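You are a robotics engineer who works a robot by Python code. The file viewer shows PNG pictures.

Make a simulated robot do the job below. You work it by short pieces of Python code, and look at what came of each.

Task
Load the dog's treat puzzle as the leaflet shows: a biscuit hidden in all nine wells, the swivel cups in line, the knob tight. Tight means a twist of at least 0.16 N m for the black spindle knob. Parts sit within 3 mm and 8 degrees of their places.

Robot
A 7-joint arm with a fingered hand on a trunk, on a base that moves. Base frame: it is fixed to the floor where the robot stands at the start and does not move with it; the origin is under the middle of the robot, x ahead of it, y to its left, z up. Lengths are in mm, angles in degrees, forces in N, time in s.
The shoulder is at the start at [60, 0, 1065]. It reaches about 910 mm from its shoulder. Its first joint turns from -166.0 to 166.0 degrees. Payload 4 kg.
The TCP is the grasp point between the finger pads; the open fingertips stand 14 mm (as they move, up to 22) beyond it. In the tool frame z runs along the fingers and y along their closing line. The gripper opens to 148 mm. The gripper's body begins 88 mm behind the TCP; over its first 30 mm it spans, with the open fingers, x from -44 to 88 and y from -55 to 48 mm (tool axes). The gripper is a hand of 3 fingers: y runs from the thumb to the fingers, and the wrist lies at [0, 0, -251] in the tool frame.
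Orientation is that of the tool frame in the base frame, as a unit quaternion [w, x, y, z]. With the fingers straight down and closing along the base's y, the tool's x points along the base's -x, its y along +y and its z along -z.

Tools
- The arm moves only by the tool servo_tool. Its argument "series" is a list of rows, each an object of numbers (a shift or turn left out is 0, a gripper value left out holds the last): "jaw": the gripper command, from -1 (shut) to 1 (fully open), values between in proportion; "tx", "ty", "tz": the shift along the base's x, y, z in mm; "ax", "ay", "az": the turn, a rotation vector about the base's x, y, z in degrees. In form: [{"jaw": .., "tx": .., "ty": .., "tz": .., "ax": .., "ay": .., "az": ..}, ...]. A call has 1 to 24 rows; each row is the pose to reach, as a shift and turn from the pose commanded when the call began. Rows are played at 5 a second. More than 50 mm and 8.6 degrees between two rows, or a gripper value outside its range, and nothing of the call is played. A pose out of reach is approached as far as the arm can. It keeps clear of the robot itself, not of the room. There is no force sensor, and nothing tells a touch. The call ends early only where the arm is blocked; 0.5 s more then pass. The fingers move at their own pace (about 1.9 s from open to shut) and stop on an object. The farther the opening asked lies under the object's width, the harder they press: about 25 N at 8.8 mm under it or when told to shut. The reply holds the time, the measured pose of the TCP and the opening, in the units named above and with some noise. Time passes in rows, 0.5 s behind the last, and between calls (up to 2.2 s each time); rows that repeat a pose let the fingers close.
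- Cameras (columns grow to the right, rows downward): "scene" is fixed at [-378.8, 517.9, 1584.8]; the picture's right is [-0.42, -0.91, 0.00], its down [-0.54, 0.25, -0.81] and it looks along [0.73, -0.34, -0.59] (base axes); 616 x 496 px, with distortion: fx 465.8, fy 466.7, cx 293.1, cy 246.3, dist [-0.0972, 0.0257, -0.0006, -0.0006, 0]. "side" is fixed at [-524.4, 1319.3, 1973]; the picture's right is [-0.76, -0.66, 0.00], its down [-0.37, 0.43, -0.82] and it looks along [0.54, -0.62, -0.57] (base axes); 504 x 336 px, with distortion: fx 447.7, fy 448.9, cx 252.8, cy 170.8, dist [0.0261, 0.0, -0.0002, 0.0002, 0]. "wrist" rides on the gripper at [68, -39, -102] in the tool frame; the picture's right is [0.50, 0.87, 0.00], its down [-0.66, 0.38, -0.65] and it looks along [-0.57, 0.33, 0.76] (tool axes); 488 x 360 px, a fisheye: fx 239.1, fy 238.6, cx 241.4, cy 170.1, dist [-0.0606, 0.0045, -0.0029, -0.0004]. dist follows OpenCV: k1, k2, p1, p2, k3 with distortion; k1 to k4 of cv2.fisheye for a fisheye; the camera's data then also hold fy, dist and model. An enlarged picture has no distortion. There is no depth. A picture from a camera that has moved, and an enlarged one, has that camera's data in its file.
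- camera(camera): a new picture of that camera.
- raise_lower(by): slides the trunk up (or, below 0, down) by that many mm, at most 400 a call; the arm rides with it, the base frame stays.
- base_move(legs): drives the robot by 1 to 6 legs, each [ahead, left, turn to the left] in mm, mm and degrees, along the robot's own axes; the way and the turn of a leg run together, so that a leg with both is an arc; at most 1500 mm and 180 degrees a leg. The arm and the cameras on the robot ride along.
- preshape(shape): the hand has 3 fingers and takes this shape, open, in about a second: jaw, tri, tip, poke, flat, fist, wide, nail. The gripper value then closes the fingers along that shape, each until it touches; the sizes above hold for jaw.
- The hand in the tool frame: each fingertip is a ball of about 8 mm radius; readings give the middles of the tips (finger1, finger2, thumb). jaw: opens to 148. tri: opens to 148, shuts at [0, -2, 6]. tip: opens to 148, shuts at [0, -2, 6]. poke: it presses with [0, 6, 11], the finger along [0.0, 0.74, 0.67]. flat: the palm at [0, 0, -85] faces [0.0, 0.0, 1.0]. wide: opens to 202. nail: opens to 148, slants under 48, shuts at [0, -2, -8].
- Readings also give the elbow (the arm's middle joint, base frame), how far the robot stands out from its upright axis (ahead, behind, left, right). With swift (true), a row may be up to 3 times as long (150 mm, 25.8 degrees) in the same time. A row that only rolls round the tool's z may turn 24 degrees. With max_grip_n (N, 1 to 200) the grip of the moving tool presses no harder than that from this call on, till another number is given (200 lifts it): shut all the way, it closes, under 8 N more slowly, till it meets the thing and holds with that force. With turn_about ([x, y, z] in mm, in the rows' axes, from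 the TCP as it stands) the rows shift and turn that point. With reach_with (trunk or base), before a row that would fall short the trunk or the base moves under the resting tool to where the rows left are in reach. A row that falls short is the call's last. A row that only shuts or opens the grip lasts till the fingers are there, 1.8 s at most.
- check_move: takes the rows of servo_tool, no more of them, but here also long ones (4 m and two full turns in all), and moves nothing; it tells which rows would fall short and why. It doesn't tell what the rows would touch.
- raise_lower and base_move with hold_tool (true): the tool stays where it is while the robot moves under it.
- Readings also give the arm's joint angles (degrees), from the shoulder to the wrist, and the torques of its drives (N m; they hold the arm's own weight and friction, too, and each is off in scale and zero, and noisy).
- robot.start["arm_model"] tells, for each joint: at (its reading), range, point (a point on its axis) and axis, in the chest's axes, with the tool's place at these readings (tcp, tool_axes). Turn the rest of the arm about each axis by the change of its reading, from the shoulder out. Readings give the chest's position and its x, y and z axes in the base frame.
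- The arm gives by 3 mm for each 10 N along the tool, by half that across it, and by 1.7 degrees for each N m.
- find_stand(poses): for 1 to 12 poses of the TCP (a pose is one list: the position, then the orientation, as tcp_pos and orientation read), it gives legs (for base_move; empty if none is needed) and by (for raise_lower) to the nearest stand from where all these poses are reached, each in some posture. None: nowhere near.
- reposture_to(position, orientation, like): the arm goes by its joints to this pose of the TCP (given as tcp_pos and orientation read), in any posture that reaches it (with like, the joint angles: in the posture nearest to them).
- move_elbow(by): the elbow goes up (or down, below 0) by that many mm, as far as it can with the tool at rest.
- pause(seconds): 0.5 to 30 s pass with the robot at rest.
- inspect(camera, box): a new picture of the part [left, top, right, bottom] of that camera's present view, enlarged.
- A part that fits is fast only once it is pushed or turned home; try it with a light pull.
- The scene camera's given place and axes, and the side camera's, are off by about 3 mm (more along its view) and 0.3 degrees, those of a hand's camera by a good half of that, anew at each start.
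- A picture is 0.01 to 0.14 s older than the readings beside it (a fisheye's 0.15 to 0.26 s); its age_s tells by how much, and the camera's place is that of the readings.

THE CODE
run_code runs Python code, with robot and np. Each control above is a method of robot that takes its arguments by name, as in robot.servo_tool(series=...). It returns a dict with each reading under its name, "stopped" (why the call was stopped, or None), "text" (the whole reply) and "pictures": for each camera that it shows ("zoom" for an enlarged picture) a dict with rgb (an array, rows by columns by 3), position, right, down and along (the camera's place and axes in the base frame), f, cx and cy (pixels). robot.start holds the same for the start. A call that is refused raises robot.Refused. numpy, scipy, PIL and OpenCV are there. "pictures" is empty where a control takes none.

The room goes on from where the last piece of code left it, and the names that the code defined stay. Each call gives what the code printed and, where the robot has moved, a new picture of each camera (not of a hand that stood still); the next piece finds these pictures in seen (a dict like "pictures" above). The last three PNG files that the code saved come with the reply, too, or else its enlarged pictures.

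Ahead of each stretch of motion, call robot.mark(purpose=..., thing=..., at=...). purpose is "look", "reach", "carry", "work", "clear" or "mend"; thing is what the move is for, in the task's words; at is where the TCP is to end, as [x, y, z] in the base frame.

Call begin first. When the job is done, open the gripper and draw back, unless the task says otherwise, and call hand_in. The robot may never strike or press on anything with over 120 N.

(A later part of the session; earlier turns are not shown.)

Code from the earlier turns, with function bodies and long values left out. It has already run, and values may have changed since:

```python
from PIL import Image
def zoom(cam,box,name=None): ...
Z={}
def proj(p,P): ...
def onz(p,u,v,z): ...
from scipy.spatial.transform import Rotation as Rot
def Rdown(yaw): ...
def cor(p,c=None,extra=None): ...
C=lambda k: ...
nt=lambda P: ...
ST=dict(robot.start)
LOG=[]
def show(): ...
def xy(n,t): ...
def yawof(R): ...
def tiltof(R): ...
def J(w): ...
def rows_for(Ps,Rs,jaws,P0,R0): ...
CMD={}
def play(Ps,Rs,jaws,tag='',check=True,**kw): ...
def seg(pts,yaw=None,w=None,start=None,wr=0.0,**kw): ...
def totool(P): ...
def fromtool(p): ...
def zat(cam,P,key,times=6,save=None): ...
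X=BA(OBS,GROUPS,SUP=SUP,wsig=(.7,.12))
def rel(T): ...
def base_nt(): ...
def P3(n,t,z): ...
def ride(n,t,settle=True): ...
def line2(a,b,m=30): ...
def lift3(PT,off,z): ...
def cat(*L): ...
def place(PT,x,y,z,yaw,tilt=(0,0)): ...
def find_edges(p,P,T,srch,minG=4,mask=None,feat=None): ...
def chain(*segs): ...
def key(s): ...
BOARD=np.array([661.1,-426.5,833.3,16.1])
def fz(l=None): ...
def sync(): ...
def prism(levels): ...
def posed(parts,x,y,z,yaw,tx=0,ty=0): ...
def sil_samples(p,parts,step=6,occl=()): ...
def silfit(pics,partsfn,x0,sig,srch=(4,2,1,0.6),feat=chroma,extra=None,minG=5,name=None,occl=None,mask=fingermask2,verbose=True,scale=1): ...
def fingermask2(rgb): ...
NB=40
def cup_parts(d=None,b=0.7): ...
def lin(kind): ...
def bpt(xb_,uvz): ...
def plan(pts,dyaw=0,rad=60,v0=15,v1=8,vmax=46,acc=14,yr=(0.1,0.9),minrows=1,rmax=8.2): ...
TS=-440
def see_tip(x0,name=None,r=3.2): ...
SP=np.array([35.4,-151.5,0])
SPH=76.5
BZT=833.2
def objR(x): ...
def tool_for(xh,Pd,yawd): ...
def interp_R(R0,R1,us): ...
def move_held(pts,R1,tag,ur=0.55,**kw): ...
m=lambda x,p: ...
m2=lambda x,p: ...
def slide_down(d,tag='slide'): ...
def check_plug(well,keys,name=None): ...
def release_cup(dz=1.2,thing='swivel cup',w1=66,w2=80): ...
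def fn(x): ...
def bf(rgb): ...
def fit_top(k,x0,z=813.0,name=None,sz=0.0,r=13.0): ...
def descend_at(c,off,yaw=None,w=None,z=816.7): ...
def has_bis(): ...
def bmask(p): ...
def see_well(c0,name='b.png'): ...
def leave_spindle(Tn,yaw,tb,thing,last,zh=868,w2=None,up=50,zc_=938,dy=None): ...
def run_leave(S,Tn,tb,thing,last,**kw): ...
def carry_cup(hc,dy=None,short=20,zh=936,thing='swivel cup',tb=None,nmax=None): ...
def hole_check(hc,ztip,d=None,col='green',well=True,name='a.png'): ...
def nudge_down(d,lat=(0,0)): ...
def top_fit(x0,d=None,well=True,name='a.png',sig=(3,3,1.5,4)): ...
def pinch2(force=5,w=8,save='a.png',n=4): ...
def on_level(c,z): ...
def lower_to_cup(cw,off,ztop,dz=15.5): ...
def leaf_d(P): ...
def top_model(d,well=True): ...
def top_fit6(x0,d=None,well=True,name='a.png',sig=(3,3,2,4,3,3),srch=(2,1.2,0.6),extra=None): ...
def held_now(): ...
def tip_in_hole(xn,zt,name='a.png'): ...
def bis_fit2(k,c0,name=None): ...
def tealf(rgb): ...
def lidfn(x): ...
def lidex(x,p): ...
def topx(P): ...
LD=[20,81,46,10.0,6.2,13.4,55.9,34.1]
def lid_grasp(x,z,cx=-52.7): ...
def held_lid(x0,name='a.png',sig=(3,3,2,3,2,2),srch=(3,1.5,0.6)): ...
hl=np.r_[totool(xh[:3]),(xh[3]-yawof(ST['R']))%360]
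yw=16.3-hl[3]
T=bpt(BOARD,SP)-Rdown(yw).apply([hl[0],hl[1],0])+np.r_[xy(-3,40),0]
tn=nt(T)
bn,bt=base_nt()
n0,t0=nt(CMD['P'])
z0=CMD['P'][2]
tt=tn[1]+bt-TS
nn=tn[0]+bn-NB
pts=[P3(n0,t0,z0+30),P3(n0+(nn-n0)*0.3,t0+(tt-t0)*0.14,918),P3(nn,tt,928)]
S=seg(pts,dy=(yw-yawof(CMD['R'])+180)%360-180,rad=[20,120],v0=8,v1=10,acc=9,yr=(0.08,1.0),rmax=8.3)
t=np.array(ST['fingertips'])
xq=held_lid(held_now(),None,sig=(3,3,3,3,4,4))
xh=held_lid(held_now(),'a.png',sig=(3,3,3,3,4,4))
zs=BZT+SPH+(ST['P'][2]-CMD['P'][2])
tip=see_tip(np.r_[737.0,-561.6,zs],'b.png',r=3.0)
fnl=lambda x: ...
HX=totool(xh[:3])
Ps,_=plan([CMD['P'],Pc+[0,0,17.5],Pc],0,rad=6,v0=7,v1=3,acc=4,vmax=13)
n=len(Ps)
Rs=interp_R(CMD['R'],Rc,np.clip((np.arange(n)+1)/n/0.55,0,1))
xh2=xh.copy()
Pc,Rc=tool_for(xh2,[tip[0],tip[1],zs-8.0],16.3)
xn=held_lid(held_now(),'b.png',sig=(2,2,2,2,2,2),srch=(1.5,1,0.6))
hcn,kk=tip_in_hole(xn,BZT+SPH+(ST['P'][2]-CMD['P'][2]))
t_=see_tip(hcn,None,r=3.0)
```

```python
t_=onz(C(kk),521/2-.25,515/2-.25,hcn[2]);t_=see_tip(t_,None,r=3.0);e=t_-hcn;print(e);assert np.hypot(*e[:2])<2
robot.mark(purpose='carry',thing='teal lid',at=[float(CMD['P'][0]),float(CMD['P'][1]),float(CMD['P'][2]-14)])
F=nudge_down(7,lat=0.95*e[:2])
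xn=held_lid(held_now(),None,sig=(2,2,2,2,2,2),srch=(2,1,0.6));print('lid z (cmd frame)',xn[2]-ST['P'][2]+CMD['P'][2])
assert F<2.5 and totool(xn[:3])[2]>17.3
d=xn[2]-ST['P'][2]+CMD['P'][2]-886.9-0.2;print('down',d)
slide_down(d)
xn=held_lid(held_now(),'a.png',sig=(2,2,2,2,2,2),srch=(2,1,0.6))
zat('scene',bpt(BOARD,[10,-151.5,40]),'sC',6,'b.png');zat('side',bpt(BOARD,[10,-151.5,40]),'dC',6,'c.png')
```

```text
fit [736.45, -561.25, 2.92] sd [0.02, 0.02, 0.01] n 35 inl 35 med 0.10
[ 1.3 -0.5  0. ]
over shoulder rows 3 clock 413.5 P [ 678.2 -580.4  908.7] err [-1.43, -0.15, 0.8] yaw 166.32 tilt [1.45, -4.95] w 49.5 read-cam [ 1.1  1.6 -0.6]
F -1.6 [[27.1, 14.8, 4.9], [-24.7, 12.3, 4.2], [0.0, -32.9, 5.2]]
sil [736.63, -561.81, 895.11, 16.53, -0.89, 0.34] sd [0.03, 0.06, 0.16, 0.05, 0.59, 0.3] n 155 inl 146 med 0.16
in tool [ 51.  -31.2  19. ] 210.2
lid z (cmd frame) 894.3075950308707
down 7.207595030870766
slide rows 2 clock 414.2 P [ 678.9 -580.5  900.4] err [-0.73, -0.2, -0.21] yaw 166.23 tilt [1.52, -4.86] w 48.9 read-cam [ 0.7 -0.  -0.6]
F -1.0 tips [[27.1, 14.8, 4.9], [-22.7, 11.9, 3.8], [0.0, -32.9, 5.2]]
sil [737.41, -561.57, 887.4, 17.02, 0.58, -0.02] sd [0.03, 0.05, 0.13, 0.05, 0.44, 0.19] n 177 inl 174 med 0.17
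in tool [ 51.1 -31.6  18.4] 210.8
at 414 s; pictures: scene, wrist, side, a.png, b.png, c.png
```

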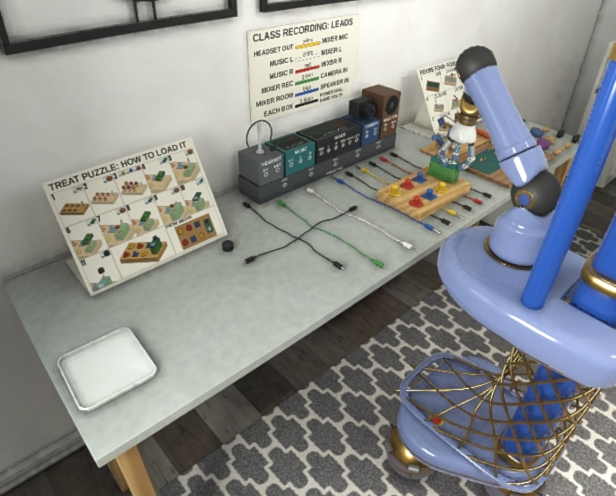

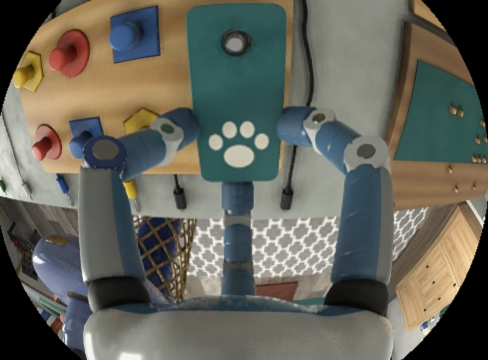

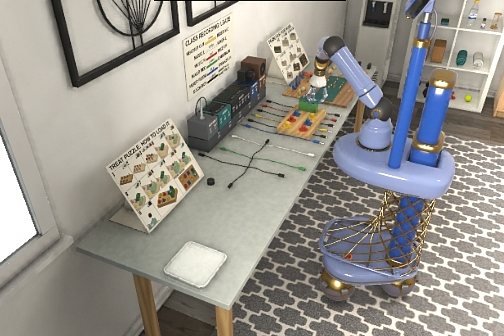

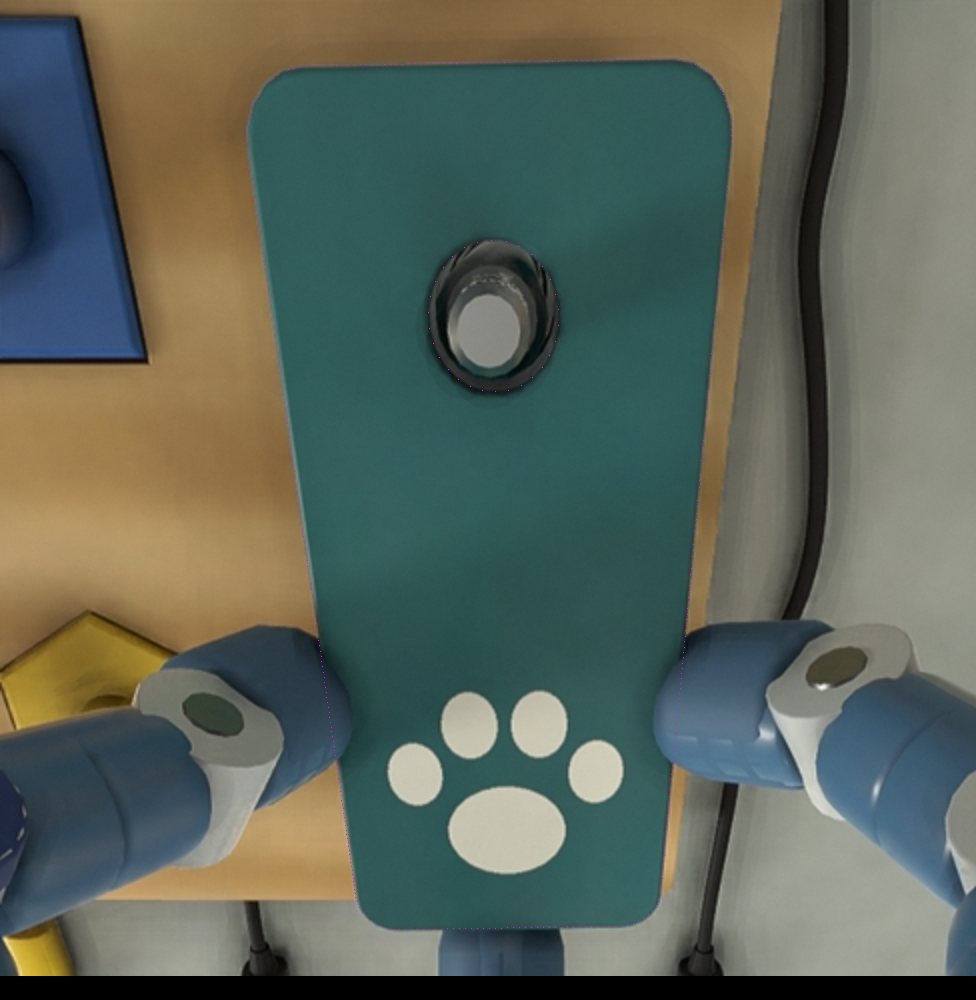

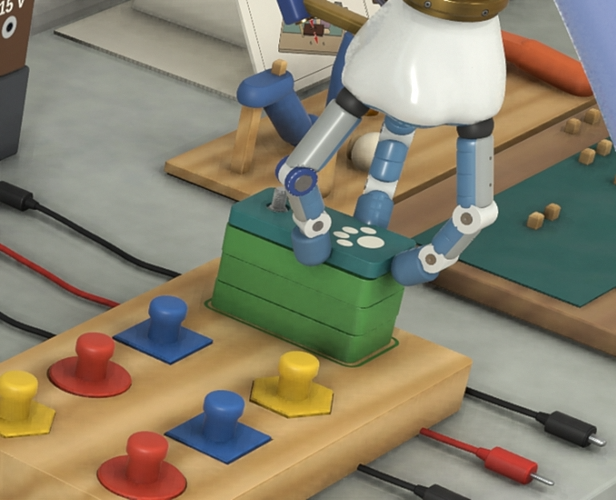

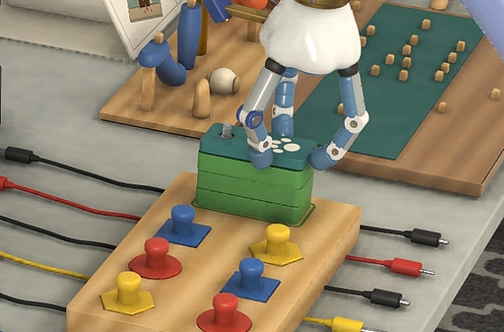

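```python
P=CMD['P']+np.r_[xy(0,0.7),-0.5];R=Rot.from_euler('z',-0.4,degrees=True)*CMD['R']
robot.mark(purpose='clear',thing='teal lid',at=[float(a) for a in P])
play([P]*3,[R]*3,[None,J(56),J(64)],tag='release');print(ST['fingertips'],round(fz(),1))
xn=held_lid(xn,'a.png',sig=(2,2,2,2,2,2),srch=(2,1,0.6))
zat('scene',bpt(BOARD,[10,-151.5,40]),'sC',6,'b.png')
Z['thread']=zat('side',bpt(BOARD,[35.4,-151.5,70]),'thread',6)
Z['kn_s']=zat('scene',X['knob'],'kn_s',6)
im=[Image.fromarray(Z['kn_s']['rgb'][190:330,240:380]).resize((560,560),Image.BICUBIC),Image.fromarray(Z['w_knob2']['rgb']).resize((560,560),Image.BICUBIC)]
Image.fromarray(np.hstack([np.clip(np.array(i).astype(float)*2.2,0,255).astype(np.uint8) for i in im])).save('c.png')
```

```text
release rows 3 clock 416.0 P [ 678.4 -579.   900.8] err [-1.05, 0.55, 0.66] yaw 165.70 tilt [1.43, -4.91] w 63.5 read-cam [ 1.7  0.  -0.5]
[[33.3, 19.9, 6.0], [-33.9, 19.3, 5.8], [-0.3, -40.1, 6.0]] -0.8
sil [736.77, -560.86, 887.28, 16.66, -0.05, 0.03] sd [0.03, 0.04, 0.13, 0.05, 0.4, 0.18] n 215 inl 209 med 0.14
in tool [ 50.8 -31.4  18.9] 210.96
at 416 s; pictures: scene, wrist, side, a.png, b.png, c.png
```

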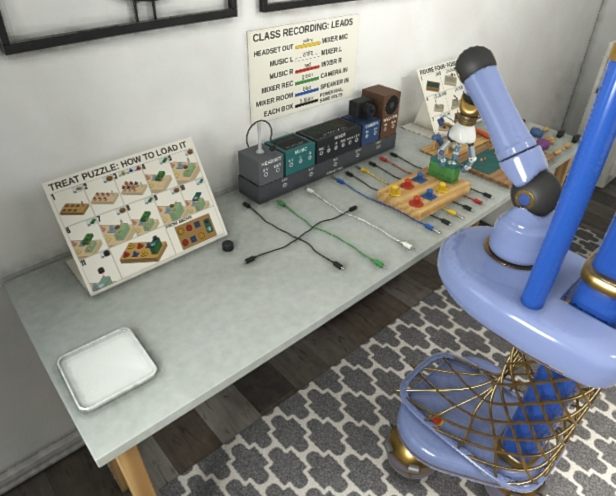

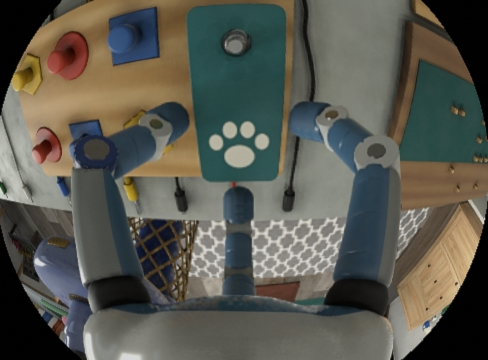

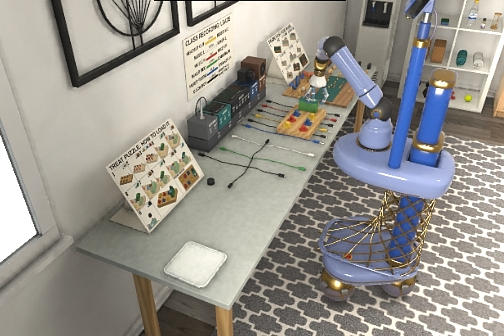

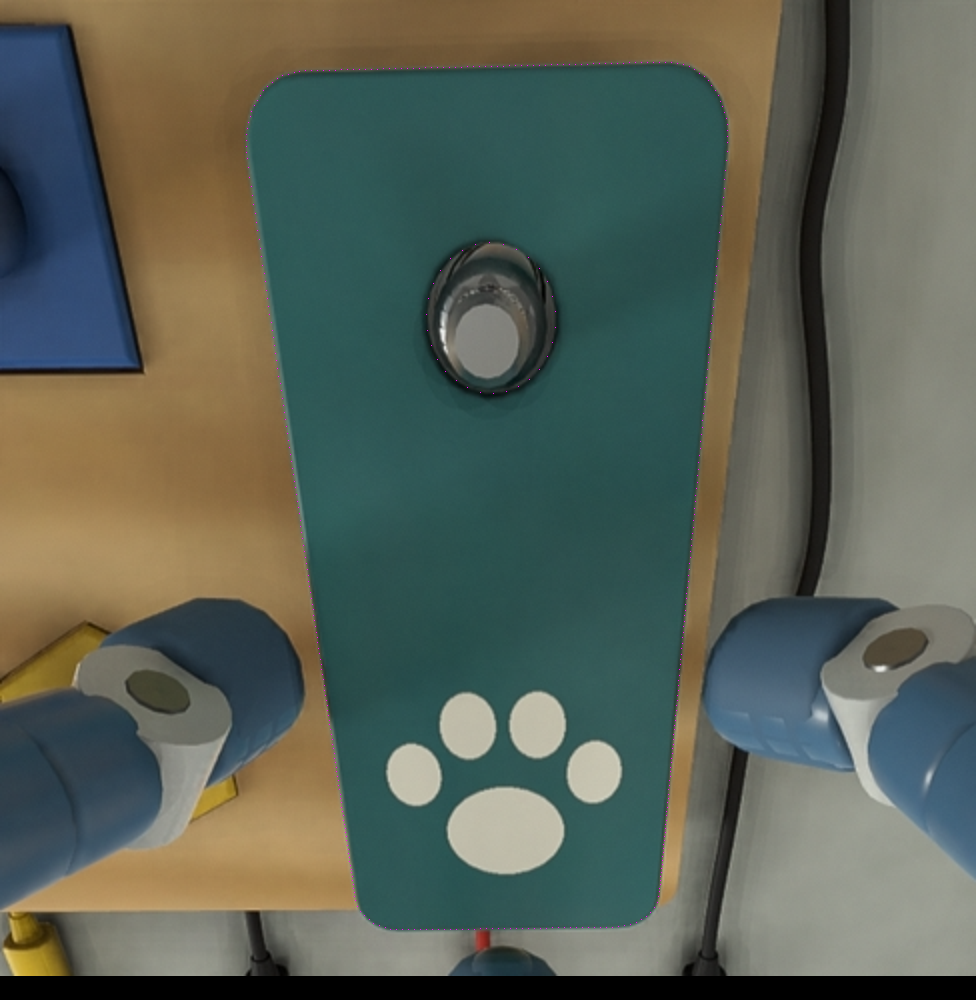

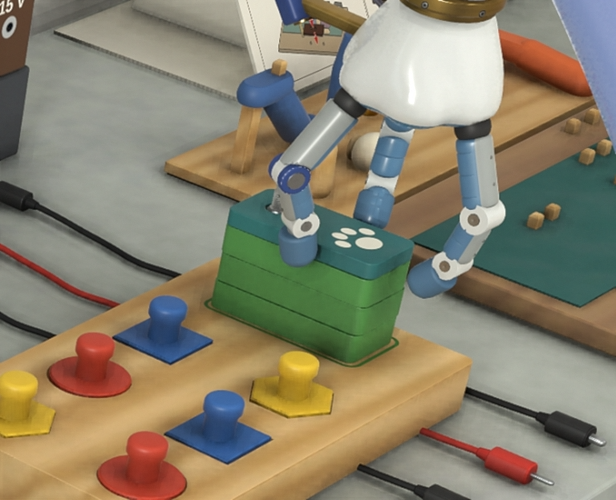

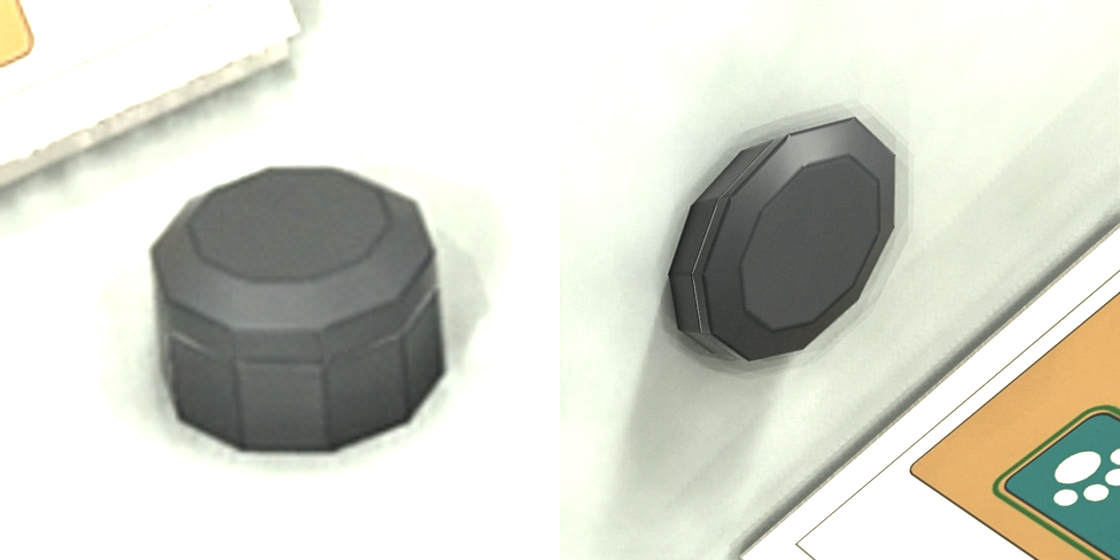

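```python
def dec(R,n=10): a=np.radians(np.arange(n)*360/n);return np.stack([R*np.cos(a),R*np.sin(a)],1)
def knob_parts(R=17,h1=16,R2=12,H=20): return [prism([(dec(R),0),(dec(R),h1),(dec(R2),H)])]
def darkf(rgb): return np.clip(rgb.astype(np.float32).mean(-1),35,95)*2
def knob_top(x,R2,H):
    V=dec(R2);L=[lift3(line2(V[i]*0.85+V[(i+1)%10]*0.15,V[i]*0.15+V[(i+1)%10]*0.85,6),(0,0),H) for i in range(10)];return place(cat(*L),*x[:4],tilt=x[4:6])
Z['kn_d']=zat('side',X['knob'],'kn_d',6)
res={}
for k,nm in (('kn_s','a.png'),('kn_d','b.png'),('w_knob2','c.png')):
    best=None
    for y0 in (0,9,18,27):
        fn=lambda x: posed(knob_parts(*x[4:8]),*x[:4])
        x=silfit([C(k)],fn,[658.3,235.5,800.5 if k!='w_knob2' else 798.6,y0,17,16,12,20],[4,4,0,15,1,1.5,1,1.5],feat=darkf,mask=None,verbose=False,srch=(4,2,1,0.6))
        p=C(k);S=sil_samples(p,fn(x));V=np.vstack(fn(x));P=V[S[0]]*(1-S[2])+V[S[1]]*S[2];T=V[S[1]]-V[S[0]];T/=np.linalg.norm(T,axis=1,keepdims=True)+1e-9
        e=find_edges(p,P,T,4,5,None,darkf);r=np.abs(((proj(p,P)-e[1])*e[2]).sum(1)[e[0]]).mean()
        if best is None or r<best[0]: best=(r,x)
    res[k]=silfit([C(k)],fn,best[1],[4,4,0,15,1,1.5,1,1.5],feat=darkf,mask=None,name=nm,scale=2,srch=(1,0.6));print(k,best[0])
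```

```text
sil [658.43, 235.89, 800.5, -8.14, 16.8, 17.4, 12.2, 21.36] sd [0.31, 0.14, 2.56, 0.19, 0.48, 0.89, 0.69] n 37 inl 37 med 0.09
kn_s 0.1498484337302664
sil [659.1, 236.06, 800.5, -5.95, 16.88, 17.3, 12.28, 21.29] sd [0.51, 0.44, 3.52, 0.26, 0.79, 0.92, 0.81] n 22 inl 22 med 0.08
kn_d 0.13526077476538315
sil [659.13, 235.49, 798.6, 28.65, 17.01, 17.9, 12.0, 20.0] sd [0.06, 0.08, 0.37, 0.06, 0.25, 1.0, 1.5] n 95 inl 95 med 0.08
w_knob2 0.2172205494891282
at 416 s; pictures: a.png, b.png, c.png
```

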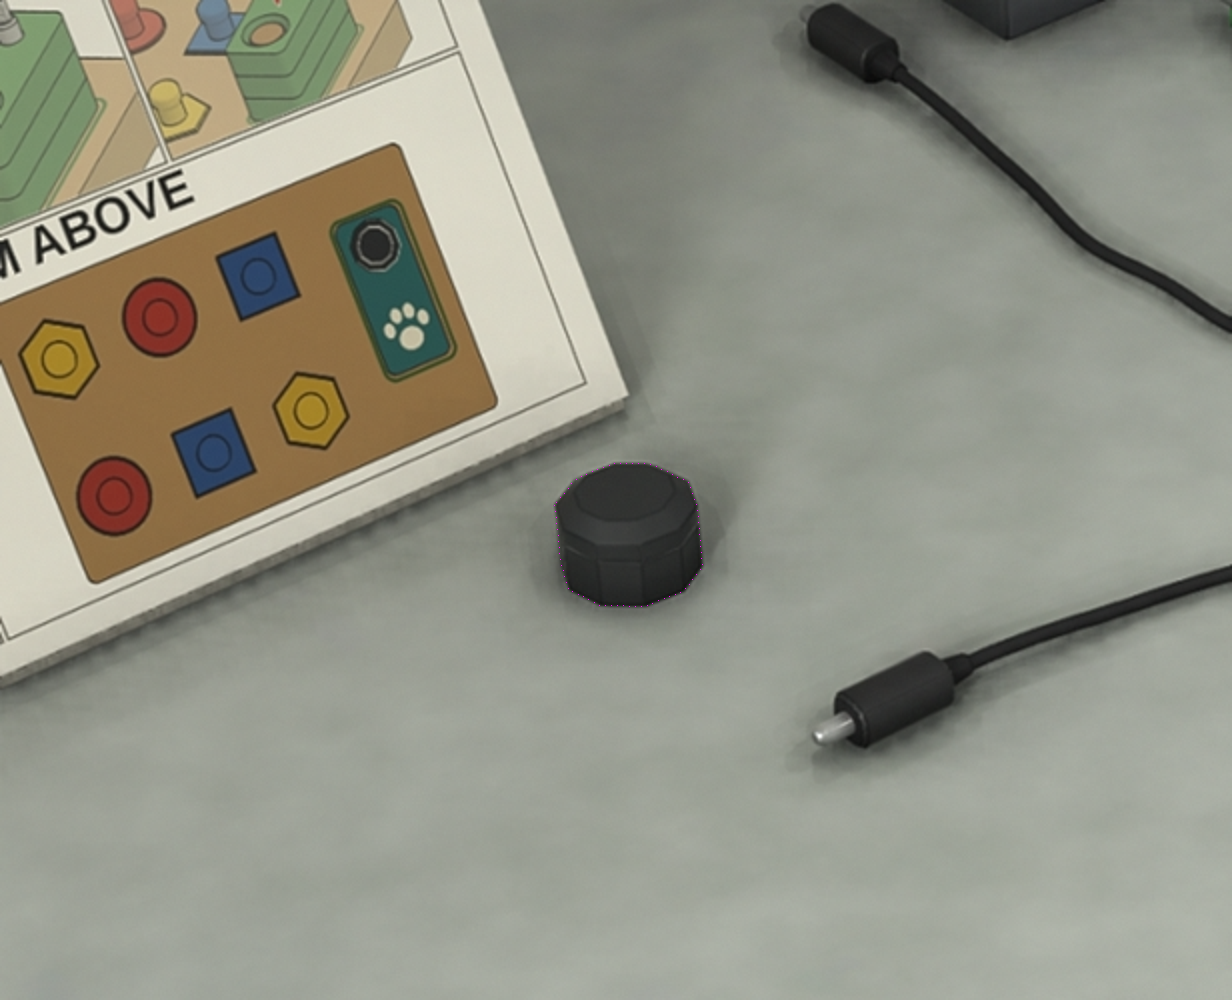

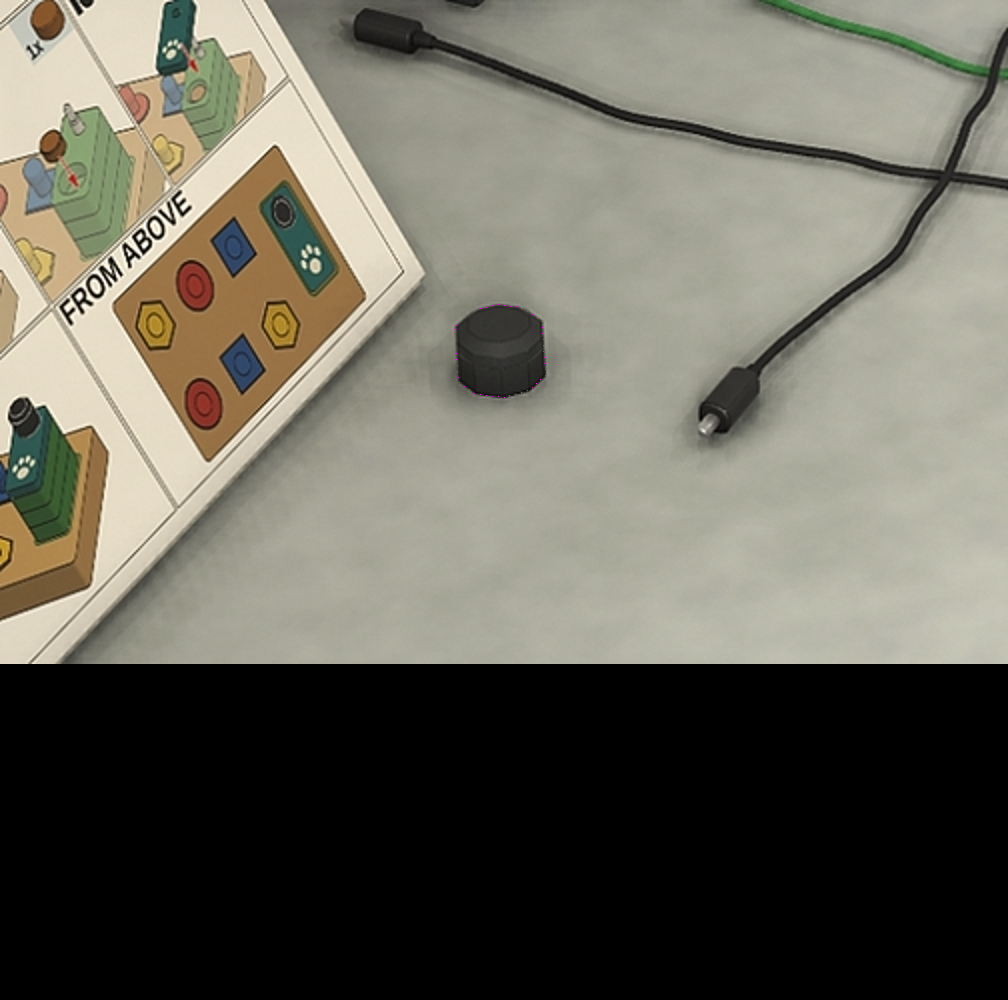

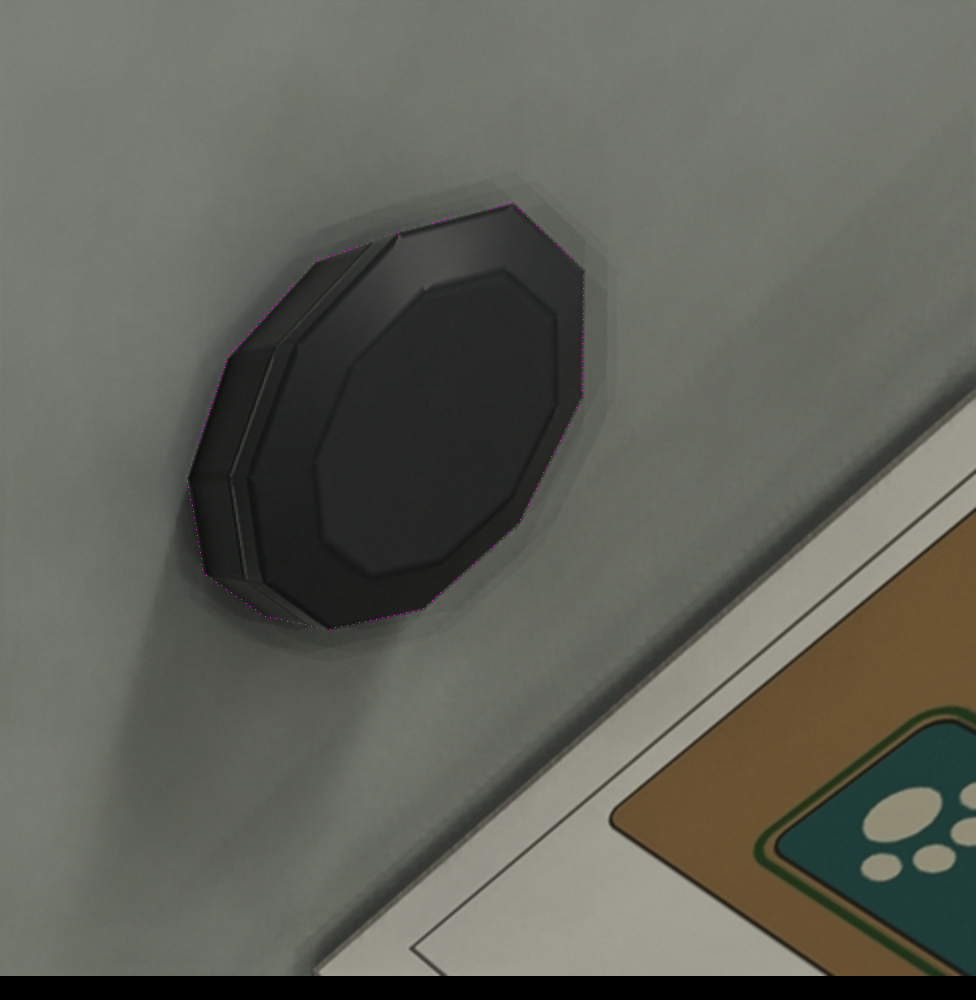

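```python
KD=[17,18,12,22];KN=np.array([659.1,235.6,800.5,28.65])
Tn=np.r_[KN[:2],868]
tn=nt(Tn);bn,bt=base_nt();tb=-110;n0,t0=nt(CMD['P']);z0=CMD['P'][2];tt=tn[1]+bt-tb;nn=tn[0]+bn-NB
S=seg([P3(n0,t0,z0+28),P3(n0+2,t0+30,938),P3(n0+60,(t0+tt)/2,935),P3(nn,tt,866)],yaw=-79.35,rad=[12,40,200],v0=9,v1=10,yr=(0.1,1.0),rmax=8.3)
S=(S[0],S[1],[J(43) if i>=5 else None for i in range(len(S[0]))])
print(np.round([np.r_[nt(p),p[2],yawof(r)] for p,r in zip(S[0],S[1])],0).tolist())
assert all(p[2]>884 for p in S[0] if nt(p)[1]<-410)
run_leave(S,Tn,tb,'black spindle knob','teal lid')
def see_knob(x0,name='a.png',sig=(4,4,2,10,0,0),srch=(4,2,1,0.6),top=True,mask=fingermask2,verbose=True):
    V=np.vstack(posed(knob_parts(*KD),*x0[:4]));uv=proj(cor(ST['wp']),V);c=(uv.min(0)+uv.max(0))/2;h=(uv.max(0)-uv.min(0)).max()/2+10
    k=key('wk');Z[k]=zoom('wrist',[max(c[0]-h,0),max(c[1]-h,0),c[0]+h,c[1]+h])
    fn=lambda x: posed(knob_parts(*KD),*x)
    x=silfit([C(k)],fn,np.r_[x0,0,0][:6],sig,feat=darkf,mask=mask,name=name,scale=2,srch=srch,extra=(lambda x,p: knob_top(x,KD[2],KD[3])) if top else None,verbose=verbose)
    return x
sync();xk=see_knob(KN);print(xk[:4]-KN);show()
```

```text
[[487.0, -749.0, 907.0, 166.0], [487.0, -747.0, 923.0, 166.0], [489.0, -724.0, 935.0, 171.0], [497.0, -692.0, 937.0, 176.0], [506.0, -660.0, 937.0, -178.0], [516.0, -627.0, 937.0, -171.0], [526.0, -595.0, 935.0, -164.0], [538.0, -564.0, 932.0, -156.0], [552.0, -534.0, 928.0, -149.0], [567.0, -504.0, 923.0, -141.0], [583.0, -475.0, 917.0, -132.0], [599.0, -446.0, 910.0, -124.0], [616.0, -418.0, 903.0, -117.0], [633.0, -390.0, 895.0, -109.0], [651.0, -363.0, 887.0, -102.0], [669.0, -336.0, 879.0, -95.0], [684.0, -313.0, 872.0, -89.0], [693.0, -299.0, 868.0, -84.0], [697.0, -293.0, 866.0, -79.0]]
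rise+swing rows 19 clock 420.3 P [751.8 -82.2 865.7] err [0.26, 0.88, -0.32] yaw -79.18 tilt [0.12, -0.11] w 43.2 read-cam [-0.1  0.1  0.3]
base n,t,h [  42.4 -107.2] 16.0 clock 423.1
after ride P [659.3 232.4 871. ] nt [698.2  35.6] err [-0.73, -7.35, 5.02] yaw -79.43 cmd -79.25 tilt [0.07, -0.11] read-cam [-0.1  1.4 -0.8] w 43.2
sil [659.66, 234.91, 800.78, 28.74, 0.0, 0.0] sd [0.03, 0.03, 0.09, 0.21] n 184 inl 158 med 0.24
[ 0.6 -0.7  0.3  0.1]
t 423.6 tcp [659.2, 233.8, 870.2] w 43.2 tips [[24.7, 14.9, 5.7], [-25.0, 14.1, 7.1], [0.2, -30.3, 5.9]] 
 j [-25.2, 59.5, -24.5, 56.2, 22.5, 68.1, 8.9] tq [-0.13, -16.89, -2.23, -6.13, 0.02, -0.03, -0.06] 
 base [71.1, -91.0, 16.0] chest [69.1, -92.0, 1068.1] elbow [369.8, 117.2, 1202.9]
at 424 s; pictures: scene, wrist, side, a.png
```

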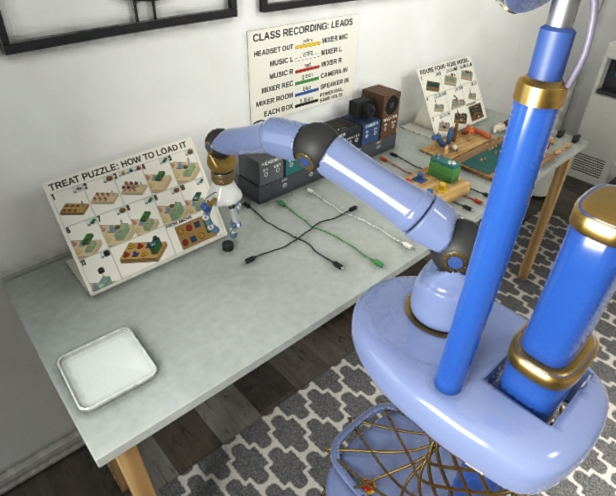

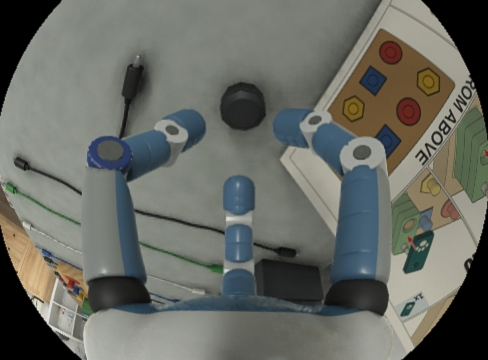

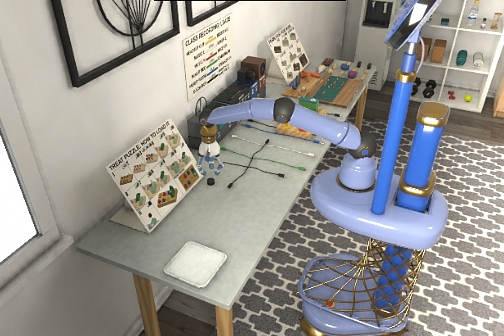

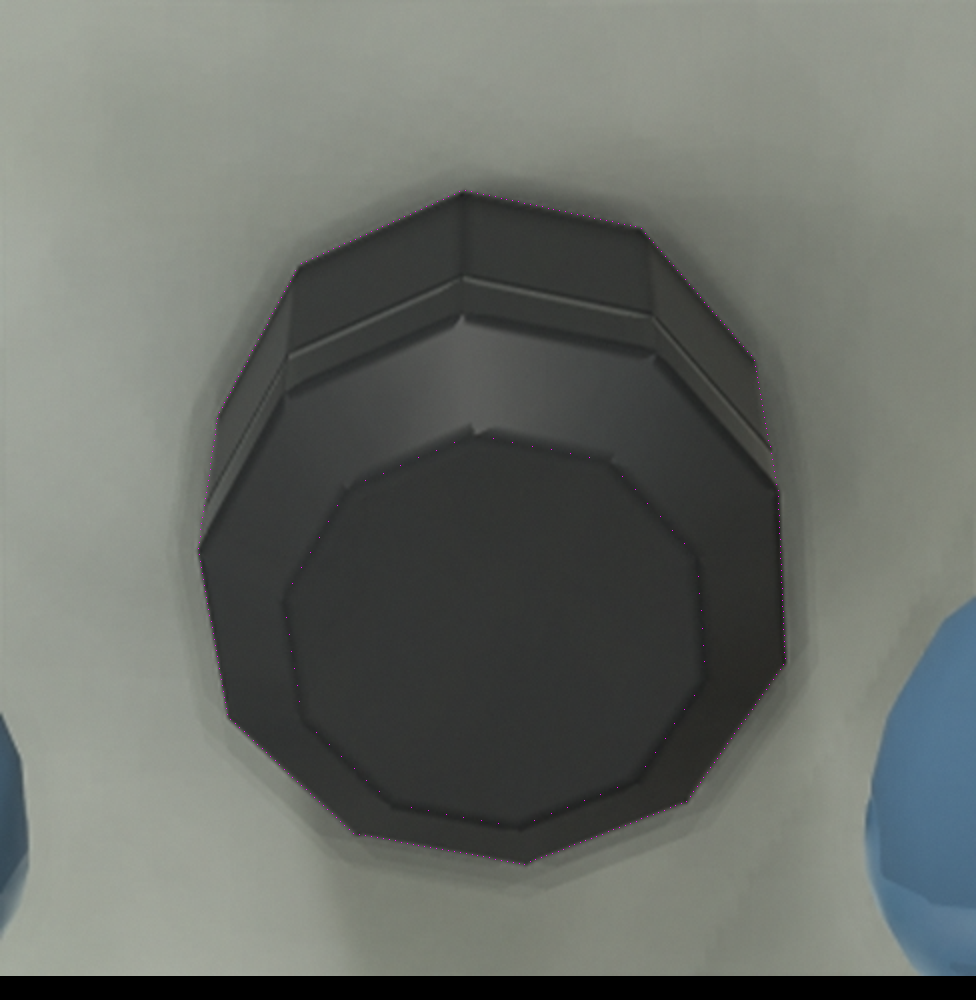

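```python
T=np.r_[rel(xk[:3])[:2],817.5]
robot.mark(purpose='reach',thing='black spindle knob',at=[float(a) for a in T])
S=seg([[T[0],T[1],T[2]+30],T],yaw=-79.3,rad=15,v0=11,v1=3,acc=6,yr=(0,0.5))
play(*chain(S,([T]*3,[S[1][-1]]*3,[None,-1,-1])),tag='grab',max_grip_n=15)
t=np.array(ST['fingertips']);print('tips',t.tolist(),'r',np.hypot(t[:,0],t[:,1]),'F',round(fz(),1))
xh=see_knob(np.r_[fromtool([0,0,17]),28.7],sig=(3,3,2,6,1,1),srch=(2.5,1.5,0.8,0.5));print('in tool',totool(xh[:3]))
```

```text
grab rows 8 clock 426.4 P [660.8 234.4 817.1] err [1.13, -0.53, -0.43] yaw -79.39 tilt [0.05, -0.14] w 29.9 read-cam [-1.2  1.3  0. ]
tips [[19.2, 11.3, 4.3], [-18.2, 8.3, 4.8], [-0.3, -23.0, 4.5]] r [22.3 20.  23. ] F 0.1
sil [659.87, 234.02, 799.03, 26.8, 0.58, -0.91] sd [0.06, 0.07, 0.12, 0.33, 0.2, 0.17] n 135 inl 116 med 0.81
in tool [-0.2 -1.  18. ]
at 426 s; pictures: scene, wrist, side, a.png
```

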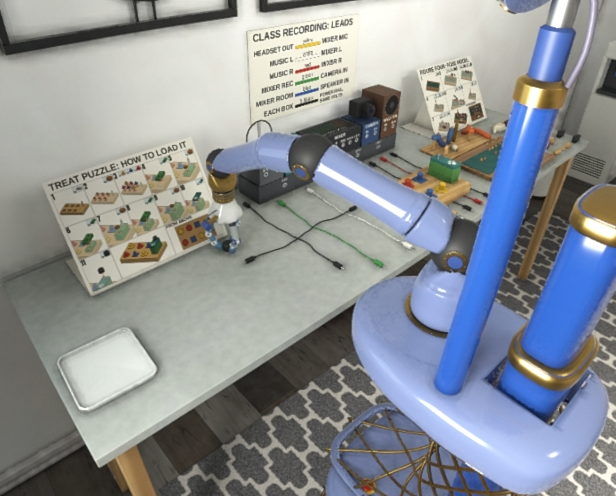

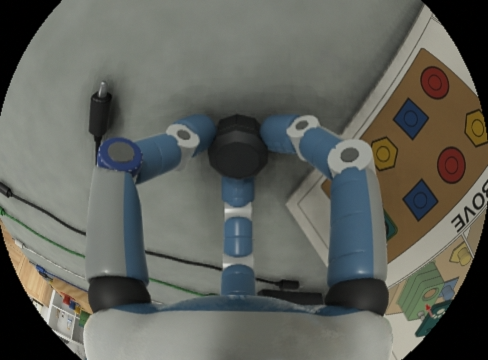

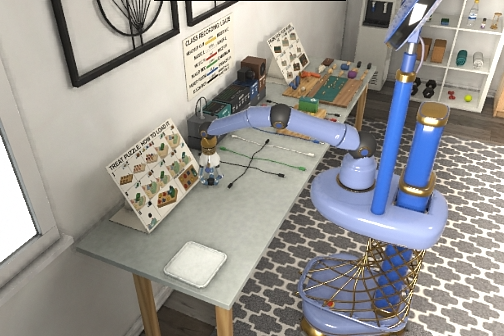

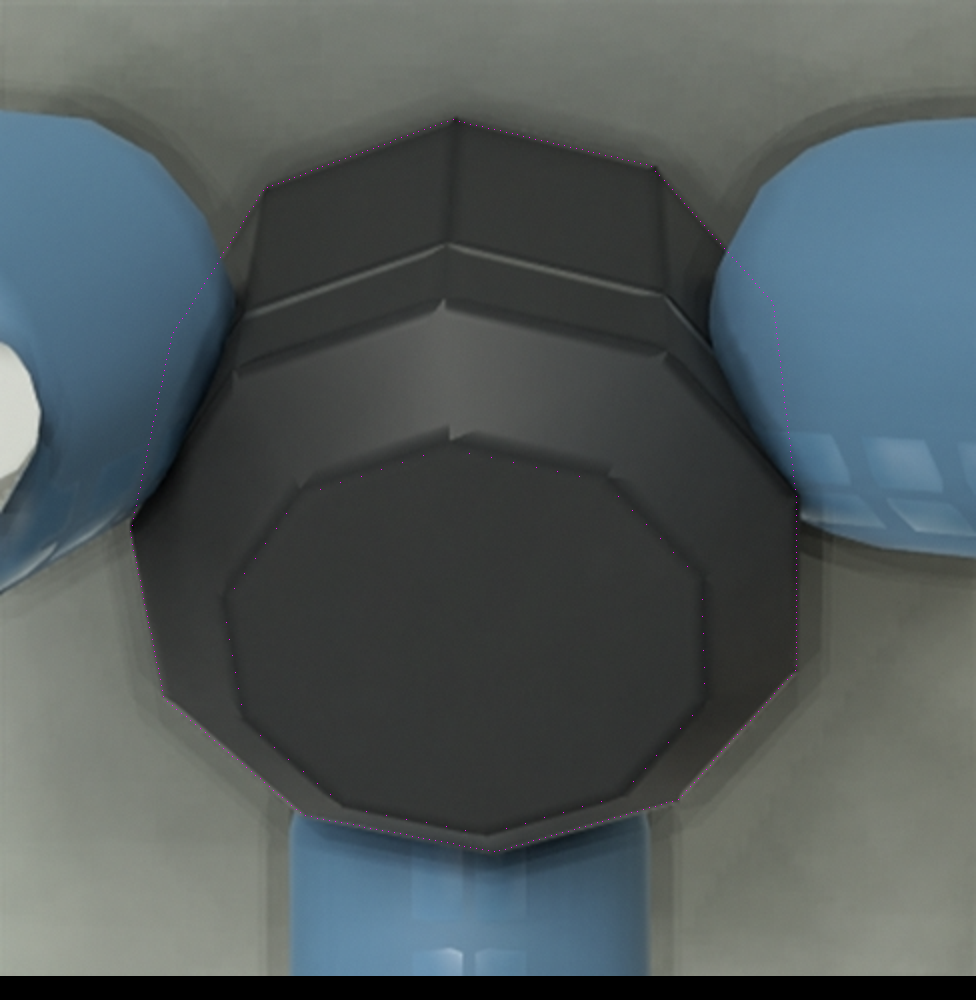

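```python
for tag,l in LOG[::-1][:12]:
    if tag in('release','slide'): print(tag,l['joint angles'],l['orientation'],l['robot x, y, heading'])
HX=totool(xh[:3]);HR=ST['R'].inv()*objR(xh)
yw=48.0;T=np.r_[737.0,-561.5,0]+np.r_[xy(0,26),0];T[2]=940;tn=nt(T)
bn,bt=base_nt();n0,t0=nt(CMD['P']);z0=CMD['P'][2];tt=tn[1]+bt-TS;nn=tn[0]+bn-NB
pts=[P3(n0-2,t0,z0+35),P3(n0+(nn-n0)*0.4,t0+(tt-t0)*0.14,920),P3(nn,tt,936)]
S=seg(pts,dy=yw-yawof(CMD['R']),rad=[20,120],v0=8,v1=10,acc=9,yr=(0.1,1.0),rmax=8.3)
print(np.round([np.r_[nt(p),p[2],yawof(r)] for p,r in zip(S[0],S[1])],0).tolist())
c=robot.check_move(series=rows_for(*S,CMD['P'],CMD['R']));print(c['text'])
```

```text
release [3.4, 43.4, -52.0, 98.4, 45.1, 56.7, 47.7] [-0.018, 0.991, -0.125, 0.04] [162.0, -412.8, 15.9]
slide [3.6, 43.3, -51.9, 98.4, 45.0, 56.8, 47.1] [-0.018, 0.992, -0.12, 0.04] [162.0, -412.8, 15.9]
[[699.0, 38.0, 823.0, -79.0], [698.0, 38.0, 834.0, -79.0], [695.0, 35.0, 850.0, -75.0], [684.0, 25.0, 868.0, -70.0], [669.0, 8.0, 886.0, -64.0], [654.0, -12.0, 901.0, -58.0], [642.0, -38.0, 911.0, -51.0], [631.0, -66.0, 918.0, -44.0], [622.0, -95.0, 922.0, -36.0], [615.0, -124.0, 924.0, -28.0], [607.0, -153.0, 926.0, -20.0], [600.0, -182.0, 927.0, -12.0], [593.0, -212.0, 928.0, -4.0], [586.0, -241.0, 930.0, 4.0], [579.0, -270.0, 931.0, 12.0], [571.0, -300.0, 932.0, 19.0], [564.0, -329.0, 933.0, 26.0], [558.0, -353.0, 934.0, 32.0], [554.0, -371.0, 935.0, 38.0], [551.0, -383.0, 936.0, 44.0], [550.0, -389.0, 936.0, 48.0]]
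every row is in reach
fingertips at the last pose, as now bent (base frame): [[617.0, -224.0, 931.0], [642.0, -198.0, 931.0], [655.0, -232.0, 931.0]]
at 426 s; pictures: scene, wrist, side
```

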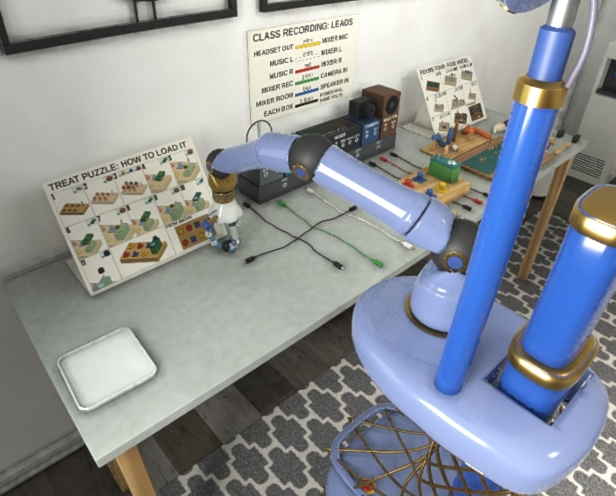

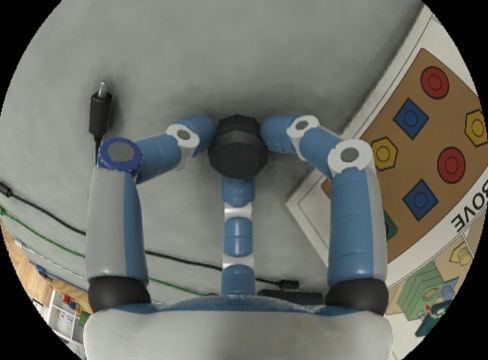

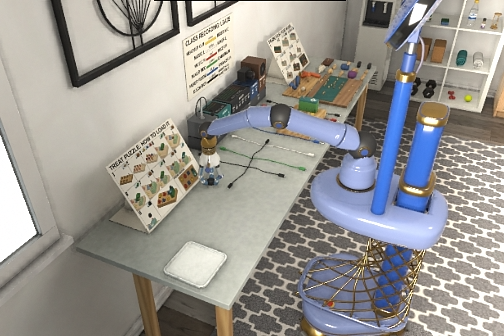

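```python
yw=36.0
S=seg(pts,dy=yw-yawof(CMD['R']),rad=[20,120],v0=8,v1=10,acc=9,yr=(0.1,1.0),rmax=8.3)
robot.mark(purpose='carry',thing='black spindle knob',at=[float(a) for a in T])
play(*S,tag='carry');print(ST['fingertips'],ST['joint angles']);assert ST['gripper_width']>24
ride(NB,TS);sync();show();print(ST["joints allow a turn about the tool's z of"])
xh=see_knob(held_now(),sig=(3,3,2,6,2,2),srch=(2,1.2,0.8,0.5));print('in tool',totool(xh[:3]))
zs=BZT+SPH+(ST['P'][2]-CMD['P'][2])
tip=see_tip(np.r_[737.0,-561.5,zs],'b.png',r=3.0);print(tip)
```

```text
carry rows 19 clock 430.6 P [ 637.4 -217.2  936.2] err [0.02, -0.18, 0.16] yaw 35.94 tilt [-0.03, -0.01] w 29.7 read-cam [-0.2  0.6  1.2]
[[18.2, 10.4, 6.6], [-17.2, 9.6, 4.9], [-0.3, -23.0, 4.5]] [28.9, 36.8, -4.1, 83.1, 3.0, 60.2, -143.6]
base n,t,h [  31.3 -439.2] 15.9 clock 433.2
after ride P [ 729.6 -534.8  940.6] nt [ 547.6 -720. ] err [8.78, 4.25, 4.57] yaw 35.82 cmd 35.90 tilt [0.03, -0.07] read-cam [-0.6  0.5  0.1] w 29.7
t 433.7 tcp [729.0, -534.3, 940.7] w 29.7 tips [[18.2, 10.4, 6.6], [-17.2, 9.6, 4.9], [-0.3, -23.0, 4.5]] 
 j [28.7, 36.4, -4.1, 82.9, 2.9, 60.7, -143.3] tq [-0.13, -13.75, -0.15, -6.42, -0.01, -0.03, -0.06] 
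 base [154.7, -412.0, 15.9] chest [160.8, -409.0, 1068.5] elbow [442.5, -445.8, 1313.7]
[350.0, -60.0]
sil [730.3, -535.44, 922.34, 141.62, -0.05, -0.59] sd [0.05, 0.06, 0.11, 0.35, 0.14, 0.21] n 132 inl 119 med 0.35
in tool [-0.2 -1.  18.2]
fit [737.72, -561.87, 3.64] sd [0.07, 0.07, 0.05] n 19 inl 13 med 0.88
[ 737.7 -561.9  909.6]
at 434 s; pictures: scene, wrist, side, a.png, b.png
```

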